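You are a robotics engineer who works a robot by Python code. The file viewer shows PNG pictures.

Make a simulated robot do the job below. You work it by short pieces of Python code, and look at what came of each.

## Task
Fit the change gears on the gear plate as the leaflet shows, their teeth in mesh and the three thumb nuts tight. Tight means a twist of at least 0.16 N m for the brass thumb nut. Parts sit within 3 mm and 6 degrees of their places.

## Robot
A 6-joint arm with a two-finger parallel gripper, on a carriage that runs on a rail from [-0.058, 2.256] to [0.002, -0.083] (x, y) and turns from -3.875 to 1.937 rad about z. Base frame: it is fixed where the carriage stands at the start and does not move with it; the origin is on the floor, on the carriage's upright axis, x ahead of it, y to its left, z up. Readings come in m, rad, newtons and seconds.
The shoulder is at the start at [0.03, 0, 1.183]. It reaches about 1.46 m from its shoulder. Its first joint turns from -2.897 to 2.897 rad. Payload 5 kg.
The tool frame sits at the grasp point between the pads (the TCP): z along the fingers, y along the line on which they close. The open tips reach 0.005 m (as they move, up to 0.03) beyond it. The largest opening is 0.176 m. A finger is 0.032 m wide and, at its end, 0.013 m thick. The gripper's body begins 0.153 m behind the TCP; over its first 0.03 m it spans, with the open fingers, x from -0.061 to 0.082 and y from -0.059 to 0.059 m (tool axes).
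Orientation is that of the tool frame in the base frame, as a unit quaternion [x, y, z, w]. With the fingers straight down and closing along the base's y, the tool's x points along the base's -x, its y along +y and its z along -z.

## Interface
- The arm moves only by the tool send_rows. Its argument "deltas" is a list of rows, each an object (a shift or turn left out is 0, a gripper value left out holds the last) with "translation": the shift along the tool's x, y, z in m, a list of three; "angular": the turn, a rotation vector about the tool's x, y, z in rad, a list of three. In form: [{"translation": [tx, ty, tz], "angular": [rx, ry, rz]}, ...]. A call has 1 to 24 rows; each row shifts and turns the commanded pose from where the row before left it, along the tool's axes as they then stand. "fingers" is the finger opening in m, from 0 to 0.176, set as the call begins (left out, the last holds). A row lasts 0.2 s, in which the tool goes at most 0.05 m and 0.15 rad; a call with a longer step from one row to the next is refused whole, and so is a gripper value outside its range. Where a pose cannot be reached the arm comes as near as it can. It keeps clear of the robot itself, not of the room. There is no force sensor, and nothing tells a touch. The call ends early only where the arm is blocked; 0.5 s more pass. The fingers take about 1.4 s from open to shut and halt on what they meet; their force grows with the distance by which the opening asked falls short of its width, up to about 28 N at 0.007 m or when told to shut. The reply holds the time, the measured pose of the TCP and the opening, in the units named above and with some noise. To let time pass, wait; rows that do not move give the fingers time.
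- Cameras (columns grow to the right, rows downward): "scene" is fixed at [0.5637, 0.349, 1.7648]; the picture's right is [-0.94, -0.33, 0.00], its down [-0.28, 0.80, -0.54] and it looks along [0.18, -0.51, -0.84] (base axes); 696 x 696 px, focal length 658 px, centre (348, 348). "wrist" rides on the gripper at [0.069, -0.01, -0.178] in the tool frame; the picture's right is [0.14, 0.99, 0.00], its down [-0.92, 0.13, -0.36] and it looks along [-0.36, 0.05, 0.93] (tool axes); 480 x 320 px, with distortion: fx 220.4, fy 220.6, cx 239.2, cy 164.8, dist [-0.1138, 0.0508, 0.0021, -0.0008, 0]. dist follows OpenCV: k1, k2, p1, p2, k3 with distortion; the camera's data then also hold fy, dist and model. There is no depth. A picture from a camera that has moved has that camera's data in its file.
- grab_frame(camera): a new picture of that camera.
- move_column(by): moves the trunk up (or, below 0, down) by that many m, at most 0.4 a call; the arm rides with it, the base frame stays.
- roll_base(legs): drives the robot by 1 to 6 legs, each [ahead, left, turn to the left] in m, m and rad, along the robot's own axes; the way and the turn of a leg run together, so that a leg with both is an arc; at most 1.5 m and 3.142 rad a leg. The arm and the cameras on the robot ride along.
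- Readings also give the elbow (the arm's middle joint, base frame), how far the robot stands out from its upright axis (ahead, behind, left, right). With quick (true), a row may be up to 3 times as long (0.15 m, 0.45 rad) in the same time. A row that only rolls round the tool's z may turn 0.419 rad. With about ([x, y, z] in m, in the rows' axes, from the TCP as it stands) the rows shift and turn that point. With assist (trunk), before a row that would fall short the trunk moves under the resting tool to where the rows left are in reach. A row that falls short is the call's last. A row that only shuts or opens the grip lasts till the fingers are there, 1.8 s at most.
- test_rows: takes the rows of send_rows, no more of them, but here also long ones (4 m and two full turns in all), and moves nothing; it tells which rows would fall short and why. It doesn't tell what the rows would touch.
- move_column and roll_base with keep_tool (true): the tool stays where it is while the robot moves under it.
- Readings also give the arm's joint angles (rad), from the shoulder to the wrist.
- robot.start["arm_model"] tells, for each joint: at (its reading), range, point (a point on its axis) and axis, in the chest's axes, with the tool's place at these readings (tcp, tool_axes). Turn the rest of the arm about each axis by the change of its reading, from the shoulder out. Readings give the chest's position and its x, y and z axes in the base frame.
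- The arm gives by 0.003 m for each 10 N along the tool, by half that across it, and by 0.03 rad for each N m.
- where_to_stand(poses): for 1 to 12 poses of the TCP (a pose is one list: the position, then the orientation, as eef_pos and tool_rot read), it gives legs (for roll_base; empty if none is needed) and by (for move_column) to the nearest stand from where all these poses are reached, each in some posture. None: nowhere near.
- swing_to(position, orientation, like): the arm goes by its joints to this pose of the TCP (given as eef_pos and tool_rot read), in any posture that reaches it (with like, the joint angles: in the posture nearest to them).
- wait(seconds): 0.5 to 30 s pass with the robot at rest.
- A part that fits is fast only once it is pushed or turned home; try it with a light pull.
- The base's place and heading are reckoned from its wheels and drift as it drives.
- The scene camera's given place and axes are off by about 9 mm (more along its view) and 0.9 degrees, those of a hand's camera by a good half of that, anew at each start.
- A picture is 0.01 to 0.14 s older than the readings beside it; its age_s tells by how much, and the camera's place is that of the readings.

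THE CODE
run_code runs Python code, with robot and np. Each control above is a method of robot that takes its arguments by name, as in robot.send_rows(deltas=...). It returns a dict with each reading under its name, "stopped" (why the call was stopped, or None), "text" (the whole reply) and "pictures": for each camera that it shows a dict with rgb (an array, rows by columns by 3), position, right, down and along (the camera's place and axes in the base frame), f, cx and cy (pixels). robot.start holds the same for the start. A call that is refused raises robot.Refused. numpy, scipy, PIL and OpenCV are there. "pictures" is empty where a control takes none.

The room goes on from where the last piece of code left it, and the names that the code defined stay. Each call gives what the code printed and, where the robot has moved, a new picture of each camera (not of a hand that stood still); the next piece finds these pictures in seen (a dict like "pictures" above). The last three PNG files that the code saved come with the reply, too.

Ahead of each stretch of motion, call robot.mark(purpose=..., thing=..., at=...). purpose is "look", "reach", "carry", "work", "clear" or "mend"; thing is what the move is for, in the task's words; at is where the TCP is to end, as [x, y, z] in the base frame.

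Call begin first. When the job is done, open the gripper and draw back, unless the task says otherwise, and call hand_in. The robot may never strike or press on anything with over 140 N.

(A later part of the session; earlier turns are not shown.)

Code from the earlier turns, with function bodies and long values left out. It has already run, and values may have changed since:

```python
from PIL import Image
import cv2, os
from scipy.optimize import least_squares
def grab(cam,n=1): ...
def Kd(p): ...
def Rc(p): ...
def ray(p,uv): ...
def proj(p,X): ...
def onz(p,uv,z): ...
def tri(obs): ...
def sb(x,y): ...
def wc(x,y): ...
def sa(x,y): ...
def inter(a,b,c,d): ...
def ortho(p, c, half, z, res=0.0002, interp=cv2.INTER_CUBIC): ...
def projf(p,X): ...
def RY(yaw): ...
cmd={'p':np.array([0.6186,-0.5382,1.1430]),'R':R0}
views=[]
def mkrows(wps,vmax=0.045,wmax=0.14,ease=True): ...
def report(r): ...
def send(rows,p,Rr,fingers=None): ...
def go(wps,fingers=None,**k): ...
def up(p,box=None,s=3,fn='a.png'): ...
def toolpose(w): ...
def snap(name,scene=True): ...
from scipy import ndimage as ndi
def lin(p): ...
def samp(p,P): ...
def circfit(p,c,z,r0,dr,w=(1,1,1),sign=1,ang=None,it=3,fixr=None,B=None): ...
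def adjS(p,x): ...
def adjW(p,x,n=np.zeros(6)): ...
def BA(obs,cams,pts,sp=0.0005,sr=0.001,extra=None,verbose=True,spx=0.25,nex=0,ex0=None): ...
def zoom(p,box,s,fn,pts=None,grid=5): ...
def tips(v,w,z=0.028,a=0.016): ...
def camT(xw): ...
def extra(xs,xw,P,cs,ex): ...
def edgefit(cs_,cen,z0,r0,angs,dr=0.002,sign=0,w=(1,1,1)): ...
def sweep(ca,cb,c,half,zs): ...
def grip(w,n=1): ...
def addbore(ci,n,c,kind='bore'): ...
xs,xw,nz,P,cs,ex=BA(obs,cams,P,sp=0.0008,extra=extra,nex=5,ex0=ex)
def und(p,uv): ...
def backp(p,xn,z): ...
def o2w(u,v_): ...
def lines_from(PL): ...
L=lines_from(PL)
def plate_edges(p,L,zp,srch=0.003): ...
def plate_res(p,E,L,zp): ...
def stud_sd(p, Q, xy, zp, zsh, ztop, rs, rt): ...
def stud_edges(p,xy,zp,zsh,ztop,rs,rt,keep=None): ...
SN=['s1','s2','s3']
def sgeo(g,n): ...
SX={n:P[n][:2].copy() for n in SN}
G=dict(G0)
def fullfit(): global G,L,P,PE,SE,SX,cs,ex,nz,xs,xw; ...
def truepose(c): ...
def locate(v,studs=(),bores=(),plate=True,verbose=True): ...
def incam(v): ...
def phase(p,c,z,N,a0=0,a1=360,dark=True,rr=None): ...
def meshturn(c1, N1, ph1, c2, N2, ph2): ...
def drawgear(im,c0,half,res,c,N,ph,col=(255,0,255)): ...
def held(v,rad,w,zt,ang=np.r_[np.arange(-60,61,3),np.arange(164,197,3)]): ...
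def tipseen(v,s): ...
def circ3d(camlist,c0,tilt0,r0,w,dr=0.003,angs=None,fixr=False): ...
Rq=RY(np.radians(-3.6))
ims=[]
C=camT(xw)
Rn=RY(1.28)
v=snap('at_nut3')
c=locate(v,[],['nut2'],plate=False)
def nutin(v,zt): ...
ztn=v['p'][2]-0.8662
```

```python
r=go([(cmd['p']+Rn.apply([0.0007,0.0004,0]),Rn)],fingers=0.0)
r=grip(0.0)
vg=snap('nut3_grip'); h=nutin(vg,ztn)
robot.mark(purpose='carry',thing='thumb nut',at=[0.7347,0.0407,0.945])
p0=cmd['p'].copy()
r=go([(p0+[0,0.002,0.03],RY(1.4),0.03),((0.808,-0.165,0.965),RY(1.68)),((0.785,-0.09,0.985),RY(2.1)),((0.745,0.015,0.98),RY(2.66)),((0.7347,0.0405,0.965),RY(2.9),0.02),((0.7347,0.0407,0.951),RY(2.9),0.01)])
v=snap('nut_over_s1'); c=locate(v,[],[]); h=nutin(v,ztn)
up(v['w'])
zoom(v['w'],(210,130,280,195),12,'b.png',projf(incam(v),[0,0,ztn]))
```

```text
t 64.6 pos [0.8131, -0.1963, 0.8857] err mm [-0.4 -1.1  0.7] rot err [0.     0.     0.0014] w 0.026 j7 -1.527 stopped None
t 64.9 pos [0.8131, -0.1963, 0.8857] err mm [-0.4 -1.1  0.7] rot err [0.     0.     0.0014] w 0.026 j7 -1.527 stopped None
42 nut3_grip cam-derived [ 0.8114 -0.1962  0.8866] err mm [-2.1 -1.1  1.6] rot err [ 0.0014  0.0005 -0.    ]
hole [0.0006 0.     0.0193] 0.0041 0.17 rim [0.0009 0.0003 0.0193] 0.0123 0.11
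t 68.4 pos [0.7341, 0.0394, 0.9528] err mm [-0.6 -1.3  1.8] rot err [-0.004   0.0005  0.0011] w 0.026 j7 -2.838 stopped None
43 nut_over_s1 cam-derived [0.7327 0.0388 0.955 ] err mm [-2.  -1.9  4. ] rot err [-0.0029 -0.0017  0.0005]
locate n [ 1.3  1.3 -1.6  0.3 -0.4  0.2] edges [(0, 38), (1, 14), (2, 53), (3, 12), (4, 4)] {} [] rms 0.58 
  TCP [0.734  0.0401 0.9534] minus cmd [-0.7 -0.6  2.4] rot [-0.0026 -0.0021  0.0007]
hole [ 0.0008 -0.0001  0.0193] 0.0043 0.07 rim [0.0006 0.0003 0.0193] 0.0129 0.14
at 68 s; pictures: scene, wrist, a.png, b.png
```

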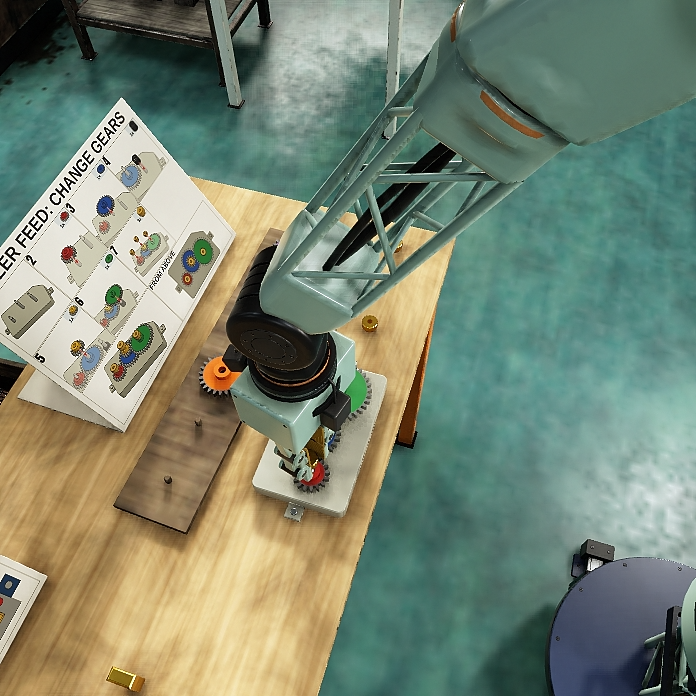

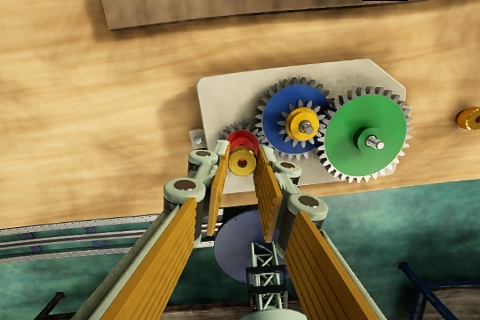

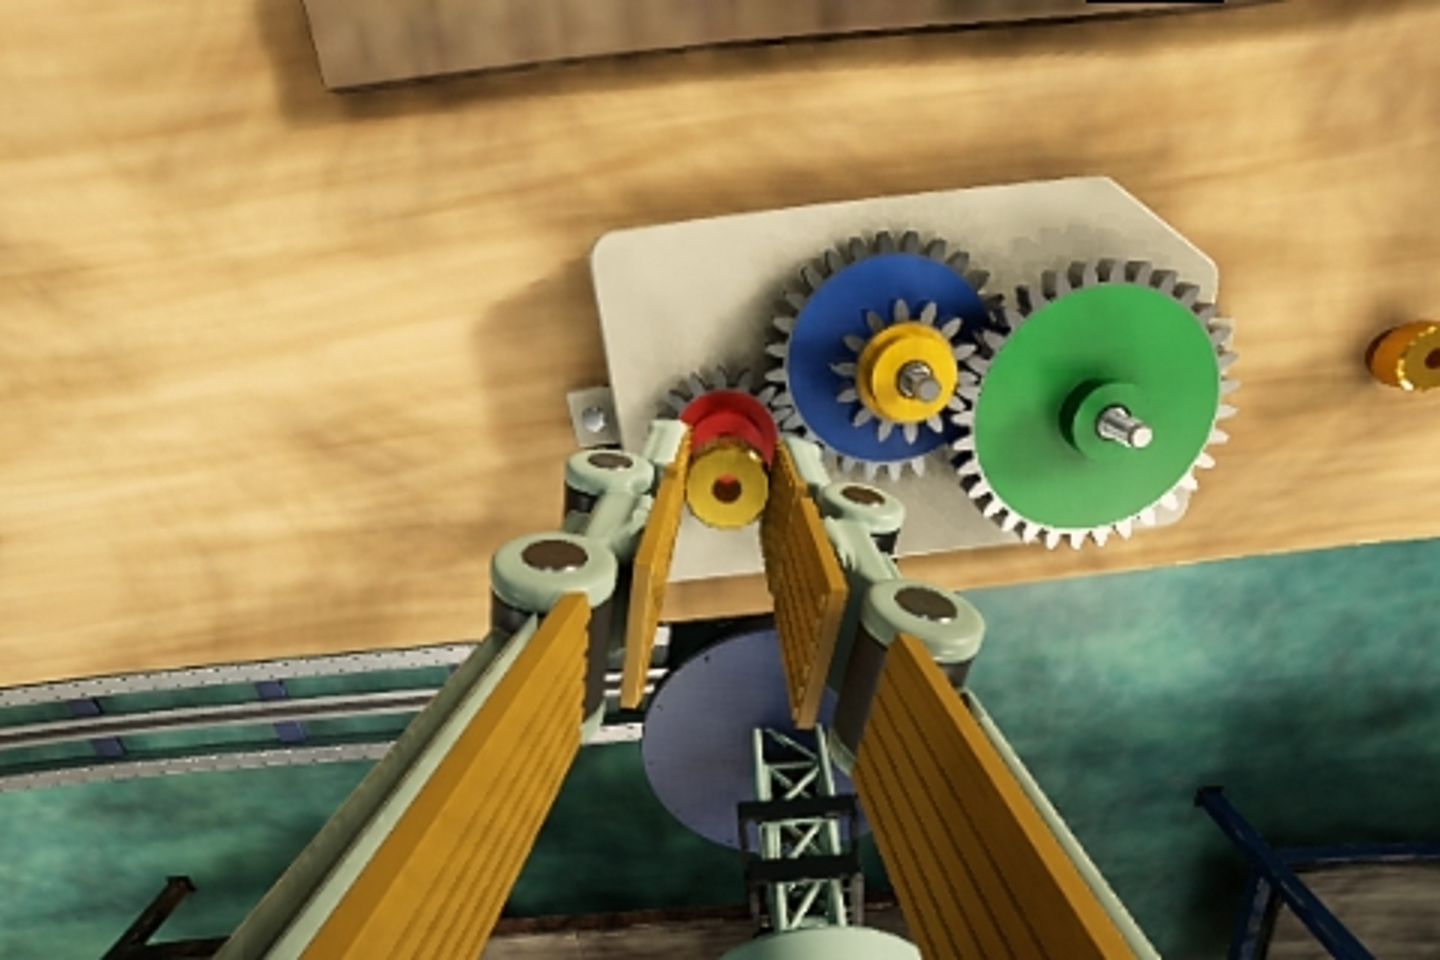

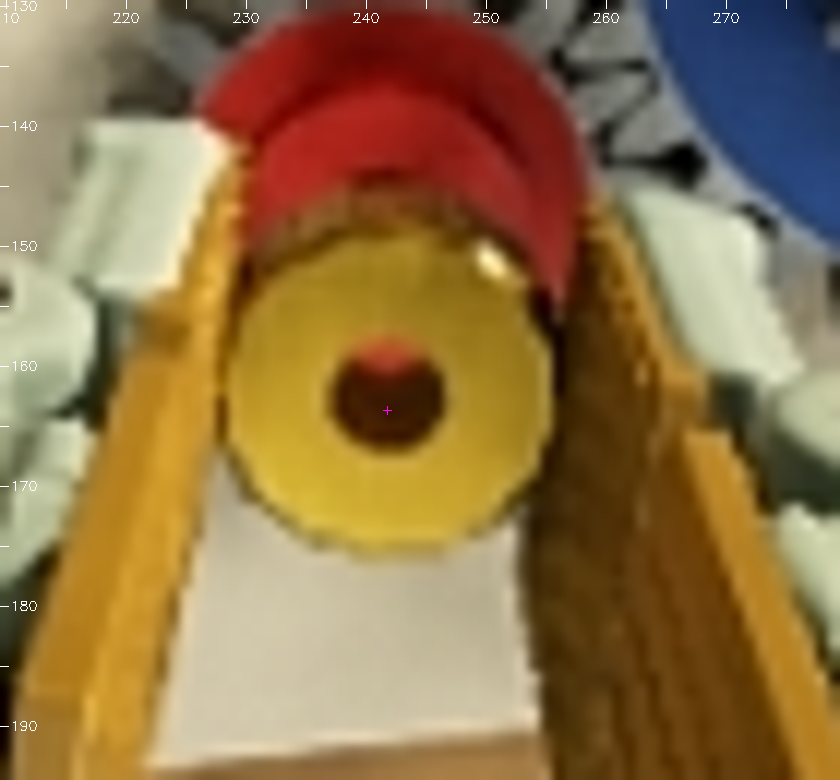

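```python
def discs(v,which):
    c=v['c']; out={}
    spec={'red':('s1',0.8822,0.0193,(1,-.5,-.5)),'blue':('s2',0.8822,0.0372,(-1,0,1)),'green':('s3',0.9025,0.0432,(-.5,1,-.5)),'yellow':('s2',0.9022,0.0163,(1,0,-1))}
    for n,ang in which.items():
        s,z,r_,w=spec[n]; cc,rr,e=circfit(c,SX[s],z,r_,0.002,w=w,sign=-1,ang=ang,fixr=r_ if (ang is not None and len(ang)<50) else None)
        print(n,cc.round(4),((cc[:2]-SX[s])*1000).round(2),round(rr,4),round(e,2)); out[n]=cc
    return out
v=views[43]; c=v['c']
discs(v,{'red':np.arange(-75,60,4),'blue':np.arange(-40,200,3),'green':None})
for s in('s2','s3'):
    cc,rr,e=circfit(c,SX[s],G['z2'],0.0031,0.0015,sign=0); print(s,cc.round(4),((cc[:2]-SX[s])*1000).round(2),rr,e)
print('earlier, yaw 0:')
discs(views[31],{'red':None,'blue':np.r_[np.arange(100,270,3),np.arange(-30,40,3)]}); discs(views[39],{'red':None,'green':np.r_[np.arange(100,260,3),np.arange(-20,20,3)]}); discs(views[10],{'red':None})
hn=np.array([0.0007,0,ztn]); print('nut bottom',v['p']+v['R'].apply(hn+[0,0,0.018]),SX['s1'])
zoom(v['w'],(215,70,420,190),7,'a.png',projf(c,[[*SX['s2'],G['z2']],[*SX['s1'],G['z1']],[*SX['s3'],G['z2']]]))
```

```text
red [0.734  0.0403 0.8822] [-0.67 -0.39] 0.0193 0.07
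blue [ 0.7578 -0.0216  0.8822] [-0.86 -0.61] 0.0373 0.04
green [ 0.7383 -0.0882  0.9025] [-0.55 -0.55] 0.0432 0.09
s2 [ 0.7577 -0.0222  0.928 ] [-0.9  -1.12] 0.003237249252364646 0.11924505884829079
s3 [ 0.7376 -0.0888  0.928 ] [-1.24 -1.17] 0.0031181659983157994 0.07674762743385724
earlier, yaw 0:
red [0.7348 0.0405 0.8822] [ 0.09 -0.17] 0.0193 0.09
blue [ 0.7585 -0.0213  0.8822] [-0.16 -0.26] 0.0373 0.08
red [0.7349 0.0409 0.8822] [0.24 0.23] 0.0194 0.09
green [ 0.7389 -0.0877  0.9025] [ 0.06 -0.02] 0.0432 0.09
red [0.7348 0.0405 0.8822] [ 0.11 -0.22] 0.0193 0.09
nut bottom [0.73472687 0.03987479 0.91606396] [0.7347 0.0407]
at 68 s; pictures: a.png
```

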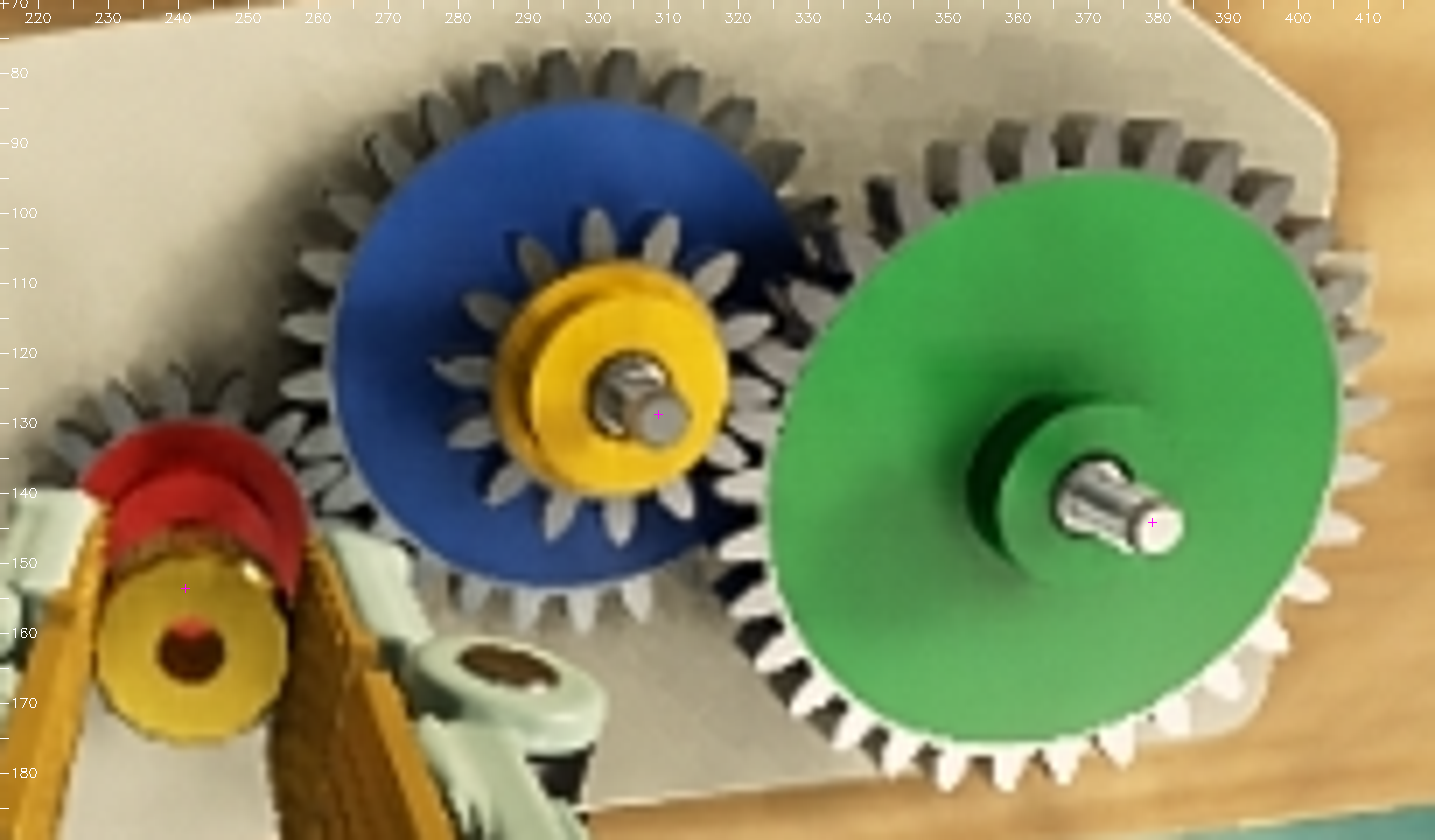

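```python
from scipy.sparse import lil_matrix
CIR={'red':['s1',0.8822,0.0193,(1,-.5,-.5)],'blue':['s2',0.8822,0.0373,(-1,0,1)],'green':['s3',0.9025,0.0432,(-.5,1,-.5)],'yellow':['s2',0.9022,0.0163,(1,0,-1)],
     't1':['s1',0.9078,0.003,None],'t2':['s2',0.9285,0.003,None],'t3':['s3',0.9285,0.003,None]}
OFF={k:np.zeros(2) for k in CIR}
def fingermask(v):
    # coarse mask of the fingers in the hand picture
    m=np.zeros((320,480),np.uint8); d=(v['width']-0.025)/2*1050
    Lp=np.array([(231-d,139),(213-d,137),(210-d,147),(186-d*1.2,149),(185-d*1.2,174),(162-d*1.4,180),(160-d*1.4,205),(40,319),(180,319),(222-d,240),(228-d,175)])
    Rp=np.array([(256+d,143),(274+d,146),(277+d,158),(303+d*1.2,162),(303+d*1.2,190),(329+d*1.4,200),(329+d*1.4,225),(420,319),(290,319),(262+d,245),(251+d,175)])
    cv2.fillPoly(m,[Lp.astype(np.int32),Rp.astype(np.int32)],1); return m
def circ_edges(v,c,k,holding=0):
    s,z,r_,w=CIR[k]; c0=SX[s]+OFF[k]
    if w is None:
        cc,rr,e=circfit(c,c0,z,r_,0.0015,sign=0)
        if e>0.14 or abs(rr-0.003)>0.0005 or np.linalg.norm(cc[:2]-c0)>0.002: return None
        return ('pt',und(c,projf(c,cc)))
    th=np.radians(np.arange(0,360,4.)); rs=np.arange(r_-0.003,r_+0.003,0.0001)
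    Q=np.stack([c0[0]+np.outer(np.cos(th),rs),c0[1]+np.outer(np.sin(th),rs),np.full((len(th),len(rs)),z)],-1)
    I=samp(c,Q); F=I@np.array(w,float); g=-ndi.gaussian_filter1d(F,2,axis=1,order=1,mode='nearest'); kk=g[:,10:-10].argmax(1)+10; ar=np.arange(len(th))
    uv=projf(c,Q[ar,kk]); ok=(kk>10)&(kk<len(rs)-11)&(uv[:,0]>2)&(uv[:,0]<477)&(uv[:,1]>2)&(uv[:,1]<317)
    ou=I[:,-1]; ok&=(F[:,0]>30)&(F[:,0]-F[:,-1]>25)
    if k!='yellow': ok&=(ou.max(1)-ou.min(1)<0.3*ou.max(1)+12)
    m=fingermask(v); ok&=m[np.clip(uv[:,1].round().astype(int),0,319),np.clip(uv[:,0].round().astype(int),0,479)]==0
    if holding: ok&=np.linalg.norm(uv-[242,160],axis=1)>holding
    return ('ed',und(c,uv[ok])) if ok.sum()>5 else None
use={6:(['t2','t3'],0),7:(['t1','t2','t3'],0),8:(['t1','t3'],0),10:(['red','t1','t3'],0),15:(['t1','t2','t3','red'],52),16:(['t1','t2','t3','red'],52),17:(['red','blue','t1','t3','t2'],0),22:(['red','blue','t1','t3'],0),23:(['red','blue','t3','t1'],0),24:(['red','blue','t1','t3'],0),29:(['red','blue','t1','t2','t3'],30),30:(['red','blue','t1','t2','t3'],30),31:(['red','blue','yellow','t1','t2','t3'],0),37:(['red','t3'],0),38:(['red','t3'],0),39:(['red','blue','green','t3'],0),43:(['red','blue','green','yellow','t2','t3'],18)}
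def BA2(use):
    global L,xw
    vs=list(use); D={}
    for i in vs:
        v=views[i]; c=v['c']; D[i]=({k:circ_edges(v,c,k,use[i][1]) for k in use[i][0]},plate_edges(c,L,G['zp']))
    ck=list(CIR)
    g0=np.r_[np.ravel([SX[s] for s in SN]),[CIR[k][1] for k in ck],[CIR[k][2] for k in ck[:4]],np.ravel([OFF[k] for k in ck[:4]]),L.ravel(),G['zp'],xw]
    ng_=len(g0); xw0=xw.copy()
    def un(x):
        return x[:6].reshape(3,2),x[6:13],x[13:17],x[17:25].reshape(4,2),x[25:35].reshape(5,2),x[35],x[36:42]
    def fv(x,j):
        sx,zz,rr,of,L_,zp,xw_=un(x); n=x[ng_+6*j:ng_+6*j+6]; i=vs[j]; c=adjW(views[i]['w'],xw_,n)
        r=[n[:3]/0.0009,n[3:]/0.001,plate_res(c,D[i][1],L_,zp)/0.001]
        for k,e in D[i][0].items():
            if e is None: continue
            a=ck.index(k); c0=sx[SN.index(CIR[k][0])]; Q=backp(c,e[1],zz[a])
            r.append((Q[0]-c0)/0.00015 if e[0]=='pt' else (np.linalg.norm(Q-c0-of[a],axis=1)-rr[a])/0.0005)
        return np.concatenate(r)
    def f0(x):
        sx,zz,rr,of,L_,zp,xw_=un(x)
        return np.r_[of.ravel()/0.00015,(zz[0]-zz[1])/0.0001,(zz[5]-zz[6])/0.0001,(xw_-xw0)/[0.0006,0.0004,0.0002,0.002,0.003,0.0012],(zz[3]-zz[1]-0.02)/0.0002]
    x0=np.r_[g0,np.zeros(6*len(vs))]
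    f=lambda x:np.concatenate([f0(x)]+[fv(x,j) for j in range(len(vs))])
    ln=[len(f0(x0))]+[len(fv(x0,j)) for j in range(len(vs))]; e_=np.cumsum(ln)
    Sp=lil_matrix((e_[-1],len(x0)),dtype=int); Sp[:,:ng_]=1
    for j in range(len(vs)): Sp[e_[j]:e_[j+1],ng_+6*j:ng_+6*j+6]=1
    from scipy.optimize._numdiff import approx_derivative,group_columns
    grp=group_columns(Sp)
    s=least_squares(f,x0,jac=lambda x:approx_derivative(f,x,method='2-point',abs_step=1e-7,sparsity=(Sp,grp)).toarray(),x_scale=0.001,loss='soft_l1',max_nfev=25)
    sx,zz,rr,of,L,G['zp'],xw=un(s.x); sd=np.sqrt(np.diag(np.linalg.pinv(s.jac.T@s.jac)))
    for a,s_ in enumerate(SN): SX[s_]=sx[a].copy()
    for a,k in enumerate(ck):
        CIR[k][1]=zz[a]
        if a<4: CIR[k][2]=rr[a]; OFF[k]=of[a]
    G['z1']=zz[4];G['z2']=zz[5]
    print(SX,'\nz',zz.round(4),sd[6:13].round(4),'r',rr.round(4),'off',of.round(4).tolist(),'zp',G['zp'].round(4),'\nxw',xw.round(4),sd[36:42].round(4))
    for j,i in enumerate(vs):
        v=views[i]; n=s.x[ng_+6*j:ng_+6*j+6]; v['c']=adjW(v['w'],xw,n); v['p'],v['R']=truepose(v['c'])
        print(i,(n*1000).round(1),{k:(None if e is None else len(e[1])) for k,e in D[i][0].items()},np.sqrt(np.mean(fv(s.x,j)**2)).round(2))
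BA2(use)
v=views[43]; h=nutin(v,ztn); print('nut bottom',v['p']+v['R'].apply(h+[0,0,0.018]),SX['s1'])
```

```text
{'s1': array([0.73362802, 0.03952241]), 's2': array([ 0.75728153, -0.02205857]), 's3': array([ 0.73763337, -0.08793384])} 
z [0.8845 0.8845 0.9044 0.9047 0.9107 0.931  0.931 ] [0.0011 0.0011 0.0011 0.0011 0.0011 0.0009 0.0009] r [0.0191 0.037  0.0428 0.0162] off [[0.0, -0.0004], [-0.0001, -0.0001], [0.0001, -0.0001], [0.0, -0.0]] zp 0.873 
xw [ 0.     -0.0008  0.0142  0.0067 -0.0041 -0.0032] [0.0004 0.0003 0.0002 0.0009 0.0012 0.0012]
6 [ 0.7 -1.5  0.1 -0.  -0.1 -0.1] {'t2': None, 't3': None} 0.31
7 [-0.1  0.5 -0.5  0.5 -0.1 -0.2] {'t1': 1, 't2': None, 't3': None} 0.23
8 [ 0.4 -0.2  0.4  0.1  0.4 -0.3] {'t1': 1, 't3': None} 0.25
10 [ 0.2 -1.3 -0.  -0.2 -0.   0.3] {'red': 90, 't1': None, 't3': None} 0.24
15 [ 0.8 -0.9 -0.3  0.6 -0.3 -0.5] {'t1': None, 't2': 1, 't3': None, 'red': 67} 0.44
16 [-0.7 -0.2  0.6 -0.   0.1 -0.4] {'t1': None, 't2': 1, 't3': None, 'red': 67} 0.23
17 [-0.1 -0.1  0.5 -0.2 -0.1  0.6] {'red': 90, 'blue': 64, 't1': None, 't3': None, 't2': None} 0.21
22 [-0.7  0.7  0.   0.2 -0.2  0.1] {'red': 80, 'blue': 48, 't1': 1, 't3': 1} 0.4
23 [-1.4  0.5  0.2 -0.6  0.8  0.5] {'red': 75, 'blue': 42, 't3': 1, 't1': 1} 0.37
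24 [ 0.2  0.5  1.5 -0.3 -0.1  0.5] {'red': 84, 'blue': 43, 't1': None, 't3': None} 0.43
29 [-0.2 -0.5 -0.3  0.   0.2  0.3] {'red': 90, 'blue': 46, 't1': None, 't2': 1, 't3': None} 0.26
30 [ 0.1 -0.8  0.3  0.4  0.1 -0.2] {'red': 90, 'blue': 45, 't1': None, 't2': 1, 't3': None} 0.22
31 [-1.6 -0.1 -0.   0.1  0.1 -0.7] {'red': 90, 'blue': 67, 'yellow': 90, 't1': None, 't2': None, 't3': None} 0.42
37 [ 0.5  1.1  0.5  0.3  0.  -0.1] {'red': 83, 't3': 1} 0.48
38 [ 0.2  1.4 -1.5 -0.3  0.1  0. ] {'red': 78, 't3': 1} 0.45
39 [ 0.4  0.2 -0.7 -0.4 -0.   0.7] {'red': 82, 'blue': 35, 'green': 57, 't3': None} 0.38
43 [ 0.   0.2 -1.5  0.3  0.4 -0.2] {'red': 34, 'blue': 68, 'green': 86, 'yellow': 76, 't2': 1, 't3': 1} 0.34
hole [ 0.0011 -0.0003  0.0193] 0.0043 0.07 rim [0.0008 0.0001 0.0193] 0.0129 0.14
nut bottom [0.73383447 0.03896895 0.9161993 ] [0.73362802 0.03952241]
at 68 s; pictures: none, as the robot has not moved
```

```python
import inspect
src_anchor=True
def BA3(use):
    global L,xw
    vs=list(use); D={}
    for i in vs:
        v=views[i]; c=v['c']; D[i]=({k:circ_edges(v,c,k,use[i][1]) for k in use[i][0]},plate_edges(c,L,G['zp']))
    ck=list(CIR)
    g0=np.r_[np.ravel([SX[s] for s in SN]),[CIR[k][1] for k in ck],[CIR[k][2] for k in ck[:4]],np.ravel([OFF[k] for k in ck[:4]]),L.ravel(),G['zp'],xw]
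    ng_=len(g0); xw0=np.array([0,-0.0007,0.0142,0.0063,-0.005,-0.003])
    def un(x):
        return x[:6].reshape(3,2),x[6:13],x[13:17],x[17:25].reshape(4,2),x[25:35].reshape(5,2),x[35],x[36:42]
    def fv(x,j):
        sx,zz,rr,of,L_,zp,xw_=un(x); n=x[ng_+6*j:ng_+6*j+6]; i=vs[j]; c=adjW(views[i]['w'],xw_,n)
        r=[n[:3]/0.0009,n[3:]/0.001,plate_res(c,D[i][1],L_,zp)/0.001]
        for k,e in D[i][0].items():
            if e is None: continue
            a=ck.index(k); c0=sx[SN.index(CIR[k][0])]; Q=backp(c,e[1],zz[a])
            r.append((Q[0]-c0)/0.00015 if e[0]=='pt' else (np.linalg.norm(Q-c0-of[a],axis=1)-rr[a])/0.0005)
        return np.concatenate(r)
    def f0(x):
        sx,zz,rr,of,L_,zp,xw_=un(x)
        return np.r_[of.ravel()/0.00015,(zz[0]-zz[1])/0.0001,(zz[5]-zz[6])/0.0001,(xw_-xw0)/[0.0003,0.0002,0.0001,0.001,0.001,0.001],(zz[3]-zz[1]-0.02)/0.0002,np.repeat((zz[1]-0.8823)/0.0003,4),(sx.mean(0)-[0.7441,-0.0227])/0.0003]
    x0=np.r_[g0,np.zeros(6*len(vs))]
    f=lambda x:np.concatenate([f0(x)]+[fv(x,j) for j in range(len(vs))])
    ln=[len(f0(x0))]+[len(fv(x0,j)) for j in range(len(vs))]; e_=np.cumsum(ln)
    Sp=lil_matrix((e_[-1],len(x0)),dtype=int); Sp[:,:ng_]=1
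    for j in range(len(vs)): Sp[e_[j]:e_[j+1],ng_+6*j:ng_+6*j+6]=1
    from scipy.optimize._numdiff import approx_derivative,group_columns
    grp=group_columns(Sp)
    s=least_squares(f,x0,jac=lambda x:approx_derivative(f,x,method='2-point',abs_step=1e-7,sparsity=(Sp,grp)).toarray(),x_scale=0.001,loss='soft_l1',max_nfev=30)
    sx,zz,rr,of,L,G['zp'],xw=un(s.x)
    for a,s_ in enumerate(SN): SX[s_]=sx[a].copy()
    for a,k in enumerate(ck):
        CIR[k][1]=zz[a]
        if a<4: CIR[k][2]=rr[a]; OFF[k]=of[a]
    G['z1']=zz[4];G['z2']=zz[5]
    print(SX,'\nz',zz.round(4),'r',rr.round(4),'off',of.round(4).tolist(),'zp',G['zp'].round(4),'\nxw',xw.round(4))
    for j,i in enumerate(vs):
        v=views[i]; n=s.x[ng_+6*j:ng_+6*j+6]; v['c']=adjW(v['w'],xw,n); v['p'],v['R']=truepose(v['c'])
        print(i,v['name'],(n*1000).round(1),v['p'].round(4),np.sqrt(np.mean(fv(s.x,j)**2)).round(2))
BA3(use)
v=views[43]; h=nutin(v,ztn); print('nut bottom',v['p']+v['R'].apply(h+[0,0,0.018]),SX['s1'])
```

```text
{'s1': array([0.73449838, 0.0405508 ]), 's2': array([ 0.75834338, -0.02152476]), 's3': array([ 0.73856698, -0.08801314])} 
z [0.8823 0.8823 0.9023 0.903  0.9086 0.9292 0.9292] r [0.0193 0.0373 0.0432 0.0165] off [[0.0, -0.0003], [-0.0001, -0.0001], [0.0001, -0.0001], [-0.0, -0.0001]] zp 0.8707 
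xw [-0.     -0.0007  0.0142  0.0067 -0.0047 -0.0032]
6 red_over_s1 [ 0.7 -0.7  0.1 -0.  -0.1 -0. ] [0.7361 0.0419 0.961 ] 0.26
7 red_on_tip [-0.1  1.3 -0.7  0.7 -0.2 -0.2] [0.7351 0.0406 0.9349] 0.3
8 red_down [ 0.3  0.6 -0.   0.3  0.4 -0.3] [0.7351 0.0405 0.914 ] 0.25
10 red_left [ 0.3 -0.5  0.1 -0.2 -0.   0.3] [0.7476 0.0339 0.972 ] 0.23
15 blue_on_tip [ 1.  -0.7 -0.4  0.6 -0.4 -0.5] [ 0.7589 -0.022   0.957 ] 0.45
16 blue_down [-0.5  0.   0.2 -0.1  0.1 -0.5] [ 0.7583 -0.0216  0.9145] 0.22
17 blue_left [ 0.1  0.   0.6 -0.2 -0.1  0.6] [ 0.7571 -0.0231  0.9762] 0.23
22 spacer_on_tip [-0.7  0.4 -0.  -0.  -0.1  0.1] [ 0.7382 -0.0877  0.9572] 0.44
23 spacer_down [-1.3  0.1 -0.3 -0.8  0.7  0.6] [ 0.7383 -0.088   0.9151] 0.43
24 spacer_left [ 0.2  0.1  1.6 -0.2 -0.1  0.5] [ 0.7398 -0.0885  0.9737] 0.39
29 yellow_on_tip [ 0.  -0.2 -0.4 -0.   0.2  0.2] [ 0.7592 -0.0213  0.9568] 0.25
30 yellow_down [ 0.3 -0.5  0.1  0.4 -0.  -0.2] [ 0.7584 -0.0216  0.9348] 0.23
31 yellow_left [-1.4  0.2  0.2  0.3  0.1 -0.7] [ 0.7579 -0.0202  0.9755] 0.38
37 green_on_tip2 [ 0.6  0.9  0.4  0.3  0.1 -0.1] [ 0.7397 -0.0881  0.9561] 0.59
38 green_down [ 0.3  1.1 -1.8 -0.5  0.1  0. ] [ 0.7389 -0.0882  0.9353] 0.62
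39 green_left [ 0.4 -0.1 -0.7 -0.5  0.   0.8] [ 0.7386 -0.0904  0.9753] 0.43
43 nut_over_s1 [ 1.8  1.3 -1.7  0.6  0.3 -0.2] [0.7344 0.0401 0.9533] 0.53
hole [ 0.0008 -0.0002  0.0193] 0.0043 0.07 rim [0.0006 0.0002 0.0193] 0.0129 0.14
nut bottom [0.73536017 0.03997742 0.9159983 ] [0.73449838 0.0405508 ]
at 68 s; pictures: none, as the robot has not moved
```

```python
def loc2(v,ks=('red','blue','green','yellow'),holding=18,verbose=True):
    n=np.zeros(6)
    for it in range(3):
        c=adjW(v['w'],xw,n); E=plate_edges(c,L,G['zp']); D={k:circ_edges(v,c,k,holding) for k in ks}
        def f(n):
            c=adjW(v['w'],xw,n); r=[n[:3]/0.0012,n[3:]/0.001,plate_res(c,E,L,G['zp'])/0.0015]
            for k,e in D.items():
                if e is None: continue
                Q=backp(c,e[1],CIR[k][1]); c0=SX[CIR[k][0]]
                r.append((Q[0]-c0)/0.0002 if e[0]=='pt' else (np.linalg.norm(Q-c0-OFF[k],axis=1)-CIR[k][2])/0.0005)
            return np.concatenate(r)
        s=least_squares(f,n,x_scale=0.001,loss='soft_l1'); n=s.x
    c=adjW(v['w'],xw,n); v['c']=c; v['p'],v['R']=truepose(c)
    if verbose: print('  loc n',(n*1000).round(1),[(i,len(x)) for i,x,_ in E],{k:(0 if e is None else len(e[1])) for k,e in D.items()},'rms',np.sqrt(np.mean(s.fun**2)).round(2),'\n  TCP',v['p'].round(4),'minus cmd',((v['p']-v['cmd'][0])*1000).round(1),'rot',(v['R']*v['cmd'][1].inv()).as_rotvec().round(4))
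    return c
def nutstate(v,s,ztn):
    h=nutin(v,ztn); b=v['p']+v['R'].apply(h+[0,0,0.018]); zt_=G['z1'] if s=='s1' else G['z2']
    print('  nut bottom minus tip (mm)',((b-[*SX[s],zt_])*1000).round(2)); return b-[*SX[s],zt_]
yaw=2.9
r=go([((0.7340,0.0412,0.9455),RY(yaw),0.003)])
v=snap('nut1_tip'); c=loc2(v); d=nutstate(v,'s1',ztn)
zoom(v['w'],(210,120,280,195),12,'b.png',projf(incam(v),[0,0,ztn]))
```

```text
t 69.3 pos [0.734, 0.04, 0.9462] err mm [ 0.  -1.2  0.7] rot err [-0.004   0.0005  0.0011] w 0.026 j7 -2.834 stopped None
44 nut1_tip cam-derived [0.7322 0.0388 0.9483] err mm [-1.8 -2.4  2.8] rot err [-0.0039 -0.0005  0.0012]
  loc n [ 2.   1.9 -1.4  0.4 -0.1 -0.7] [(0, 41), (1, 14), (2, 53), (3, 12), (4, 3)] {'red': 31, 'blue': 68, 'green': 82, 'yellow': 90} rms 0.53 
  TCP [0.7342 0.0407 0.947 ] minus cmd [ 0.2 -0.5  1.5] rot [-0.0036 -0.0006  0.0005]
hole [ 0.0009 -0.0002  0.0193] 0.0043 0.08 rim [0.0009 0.0007 0.0193] 0.013 0.16
  nut bottom minus tip (mm) [ 0.66 -0.04  1.07]
at 69 s; pictures: scene, wrist, b.png
```

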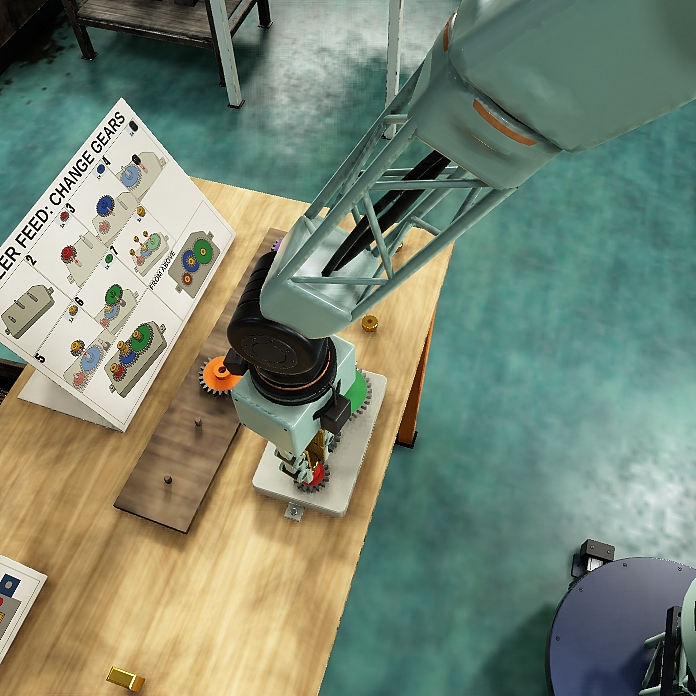

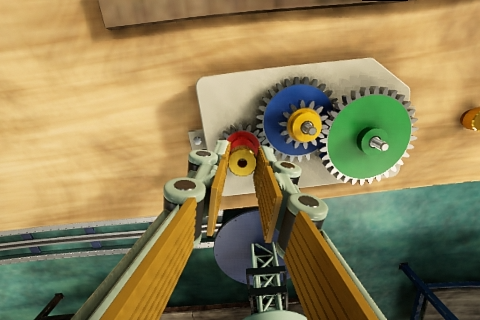

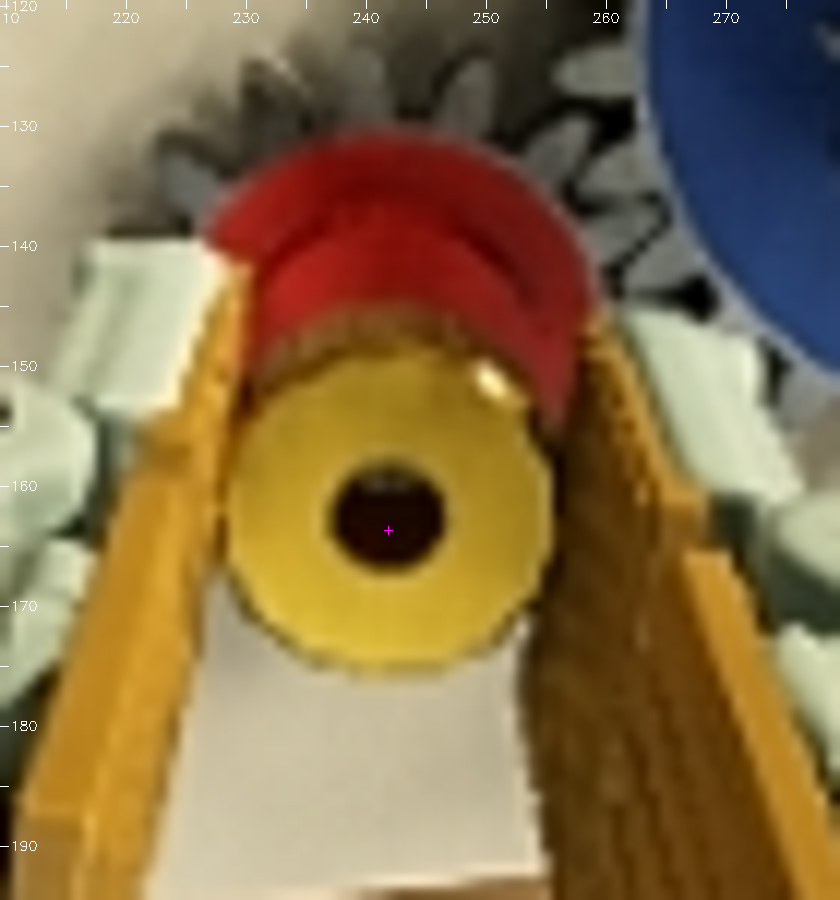

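```python
r=go([((0.7334,0.0412,0.9445),RY(yaw),0.003),((0.7334,0.0412,0.9405),RY(yaw),0.002)])
v=snap('nut1_in'); c=loc2(v); d=nutstate(v,'s1',ztn)
zoom(v['w'],(210,120,280,195),12,'b.png',projf(incam(v),[0,0,ztn]))
```

```text
t 70.1 pos [0.7325, 0.0398, 0.9411] err mm [-0.9 -1.4  0.6] rot err [-0.002   0.0002  0.0011] w 0.026 j7 -2.836 stopped None
45 nut1_in cam-derived [0.7306 0.038  0.9428] err mm [-2.8 -3.2  2.3] rot err [-0.0031  0.0001  0.    ]
  loc n [ 3.1  2.2 -0.4  0.4 -0.1 -0.2] [(0, 36), (1, 14), (2, 53), (3, 12), (4, 3)] {'red': 30, 'blue': 66, 'green': 84, 'yellow': 90} rms 0.54 
  TCP [0.7337 0.0401 0.9424] minus cmd [ 0.3 -1.1  1.9] rot [-0.0027  0.     -0.0002]
hole [ 0.0009 -0.0002  0.0193] 0.0042 0.01 rim [0.001  0.0009 0.0193] 0.0131 0.16
  nut bottom minus tip (mm) [ 0.13 -0.54 -3.56]
at 70 s; pictures: scene, wrist, b.png
```

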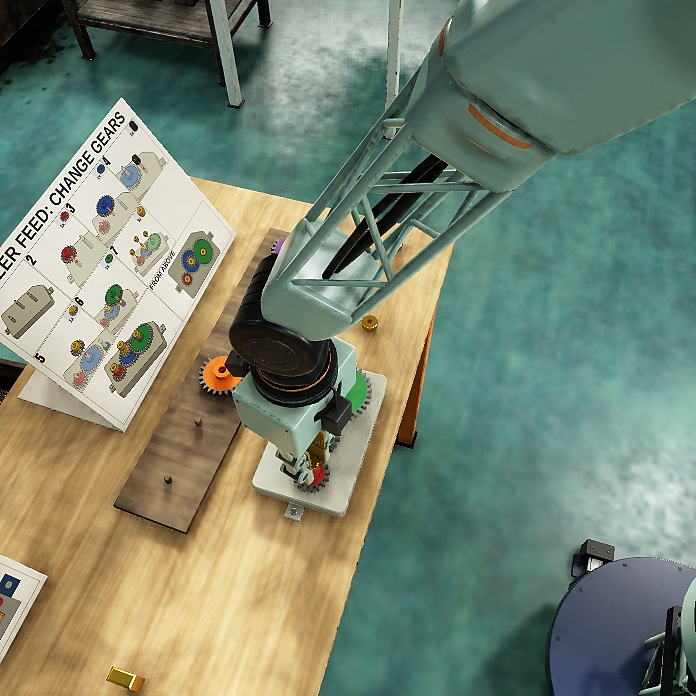

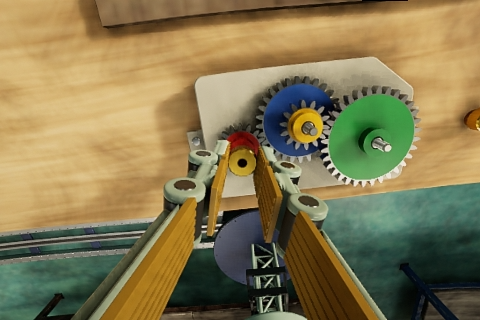

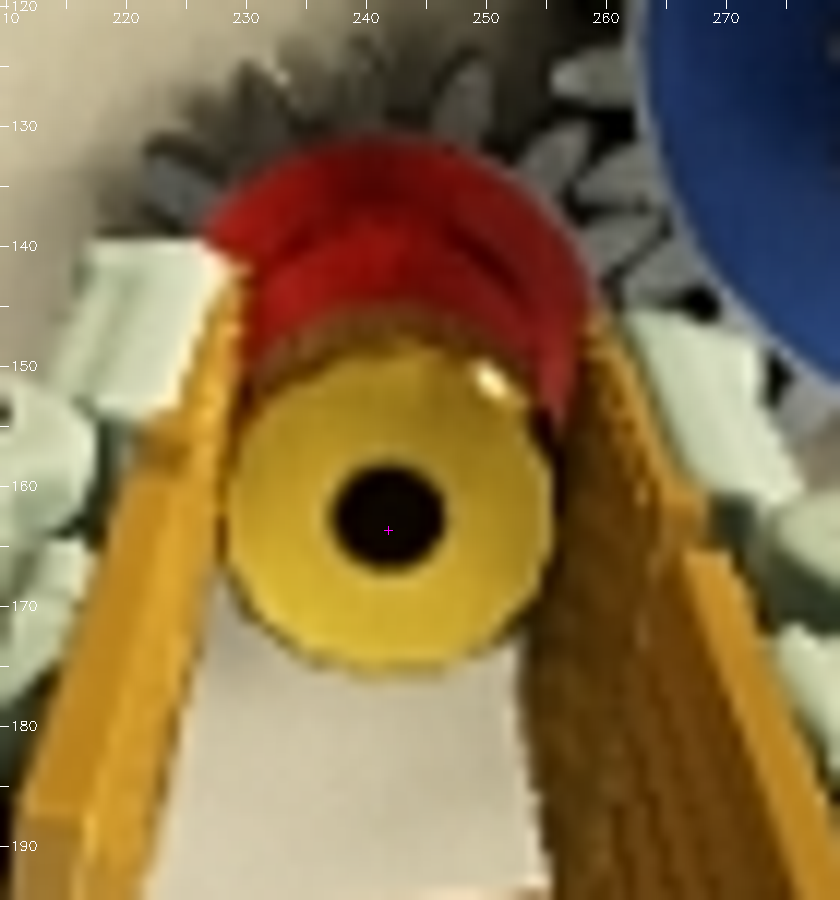

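```python
r=go([((0.7334,0.0414,0.9365),RY(yaw),0.002)])
v=snap('nut1_in2'); c=loc2(v); d=nutstate(v,'s1',ztn)
zoom(v['w'],(210,120,280,195),12,'b.png',projf(incam(v),[0,0,ztn]))
```

```text
t 71.1 pos [0.7326, 0.0395, 0.9376] err mm [-0.8 -1.9  1.1] rot err [-0.004   0.0005  0.0011] w 0.026 j7 -2.836 stopped None
46 nut1_in2 cam-derived [0.7324 0.0386 0.9384] err mm [-1.  -2.8  1.9] rot err [-0.0027  0.0007 -0.0001]
  loc n [ 1.5  1.7 -0.8  0.3 -0.1  0.1] [(0, 34), (1, 14), (2, 53), (3, 12)] {'red': 28, 'blue': 66, 'green': 84, 'yellow': 90} rms 0.54 
  TCP [0.7339 0.0403 0.9376] minus cmd [ 0.5 -1.1  1.1] rot [-0.0024  0.0006 -0.    ]
hole [ 0.0009 -0.0002  0.0193] 0.0042 0.08 rim [0.0011 0.0009 0.0193] 0.013 0.13
  nut bottom minus tip (mm) [ 0.35 -0.35 -8.31]
at 71 s; pictures: scene, wrist, b.png
```

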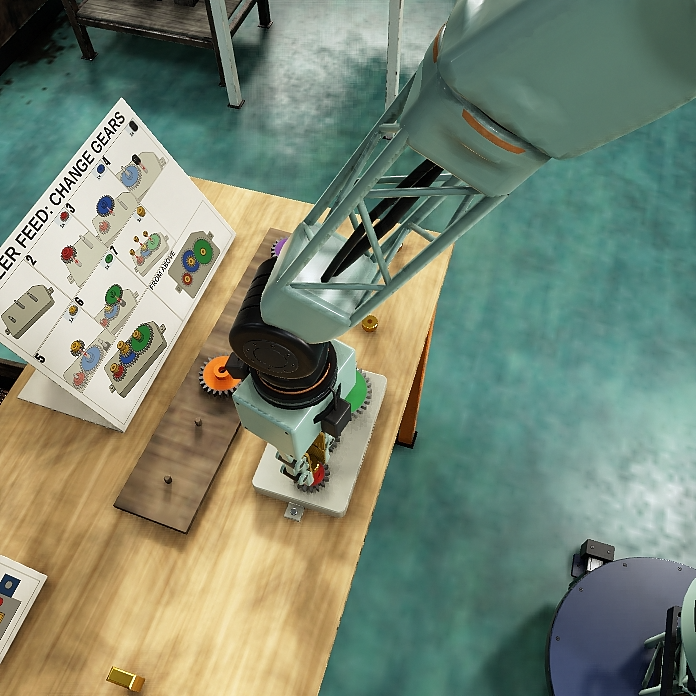

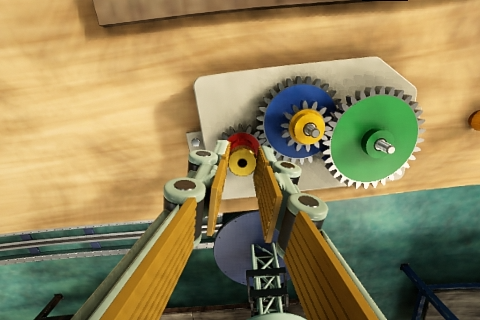

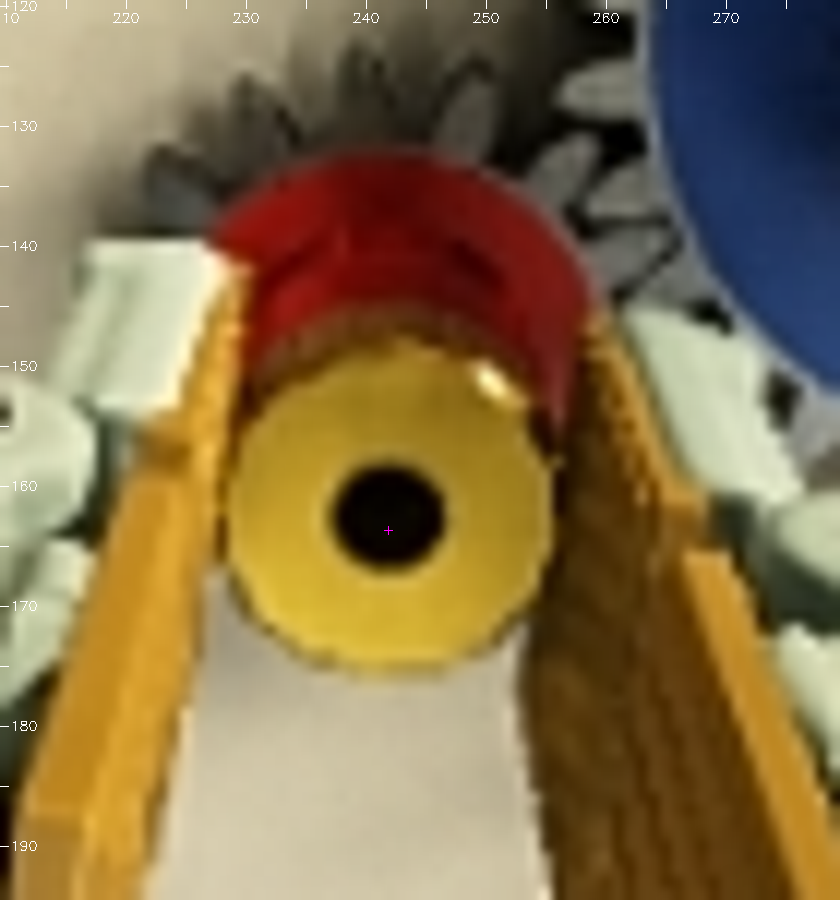

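```python
r=go([((0.7334,0.0414,0.932),RY(yaw),0.0023)])
v=snap('nut1_in3'); c=loc2(v); d=nutstate(v,'s1',ztn)
zoom(v['w'],(210,120,280,195),12,'b.png',projf(incam(v),[0,0,ztn]))
```

```text
t 71.7 pos [0.7325, 0.0396, 0.9353] err mm [-0.9 -1.8  3.3] rot err [-0.002   0.0002  0.0011] w 0.026 j7 -2.84 stopped None
47 nut1_in3 cam-derived [0.7306 0.0392 0.9355] err mm [-2.8 -2.2  3.5] rot err [-0.003  -0.0004  0.0002]
  loc n [ 2.7  1.5 -0.5  0.7  0.   0.2] [(0, 35), (1, 14), (2, 53), (3, 12)] {'red': 27, 'blue': 66, 'green': 82, 'yellow': 90} rms 0.54 
  TCP [0.7334 0.0407 0.935 ] minus cmd [-0.  -0.7  3. ] rot [-0.0023 -0.0004  0.0004]
hole [ 0.0009 -0.0002  0.0193] 0.0043 0.08 rim [0.0009 0.0009 0.0193] 0.013 0.17
  nut bottom minus tip (mm) [ -0.21   0.   -10.93]
at 72 s; pictures: scene, wrist, b.png
```

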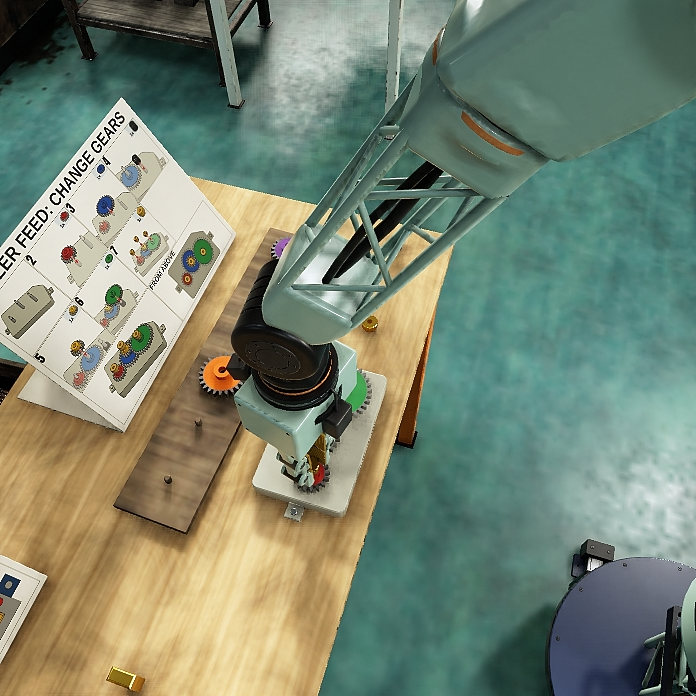

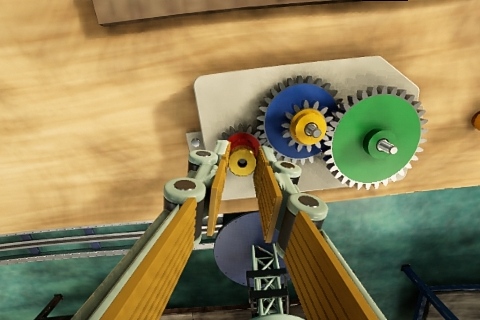

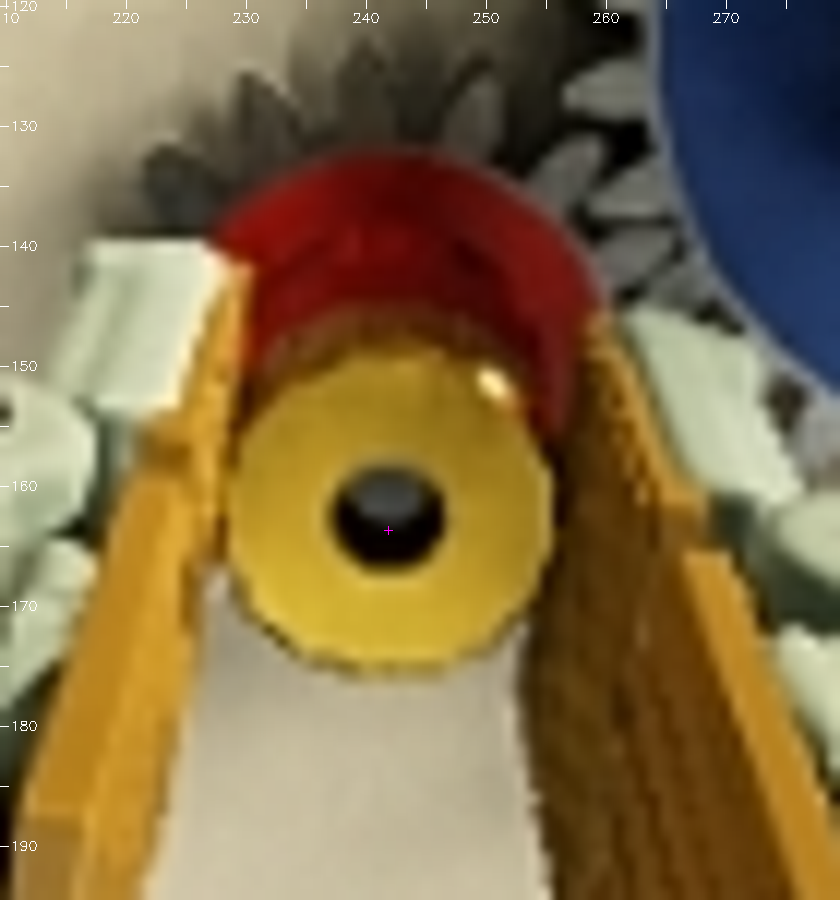

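```python
def screwpath(y1,dz,hn,step=0.148):
    global yaw
    hn=np.array([hn[0],hn[1],0.]); A=cmd['p']+cmd['R'].apply(hn); n=int(np.ceil(abs(y1-yaw)/step)); w=[]
    for i in range(1,n+1):
        Ri=RY(yaw+(y1-yaw)*i/n); w.append((A+[0,0,dz*i/n]-Ri.apply(hn),Ri))
    yaw=y1; return w
robot.mark(purpose='work',thing='thumb nut',at=[0.7345,0.0405,0.929])
hn=(0.0008,-0.0001)
r=go(screwpath(0.0,-0.0008,hn),wmax=0.15)
v=snap('nut1_half'); c=loc2(v); d=nutstate(v,'s1',ztn)
zoom(v['w'],(210,120,280,195),12,'b.png',projf(incam(v),[0,0,ztn]))
```

```text
t 76.1 pos [0.7347, 0.0399, 0.9338] err mm [-0.3 -1.5  2.6] rot err [0.    0.002 0.   ] w 0.0257 j7 0.058 stopped None
48 nut1_half cam-derived [0.7347 0.0403 0.9348] err mm [-0.3 -1.1  3.6] rot err [ 0.0002  0.001  -0.0005]
  loc n [ 0.5  0.1 -0.3  0.   0.1  3. ] [(1, 12), (2, 30), (4, 8)] {'red': 26, 'blue': 24, 'green': 78, 'yellow': 36} rms 0.4 
  TCP [0.7352 0.0404 0.9346] minus cmd [ 0.2 -1.   3.4] rot [0.0002 0.0012 0.0024]
hole [ 0.0007 -0.0002  0.0193] 0.0043 0.04 rim [ 0.001  -0.0003  0.0193] 0.0132 0.14
  nut bottom minus tip (mm) [ -0.05  -0.27 -11.34]
at 76 s; pictures: scene, wrist, b.png
```

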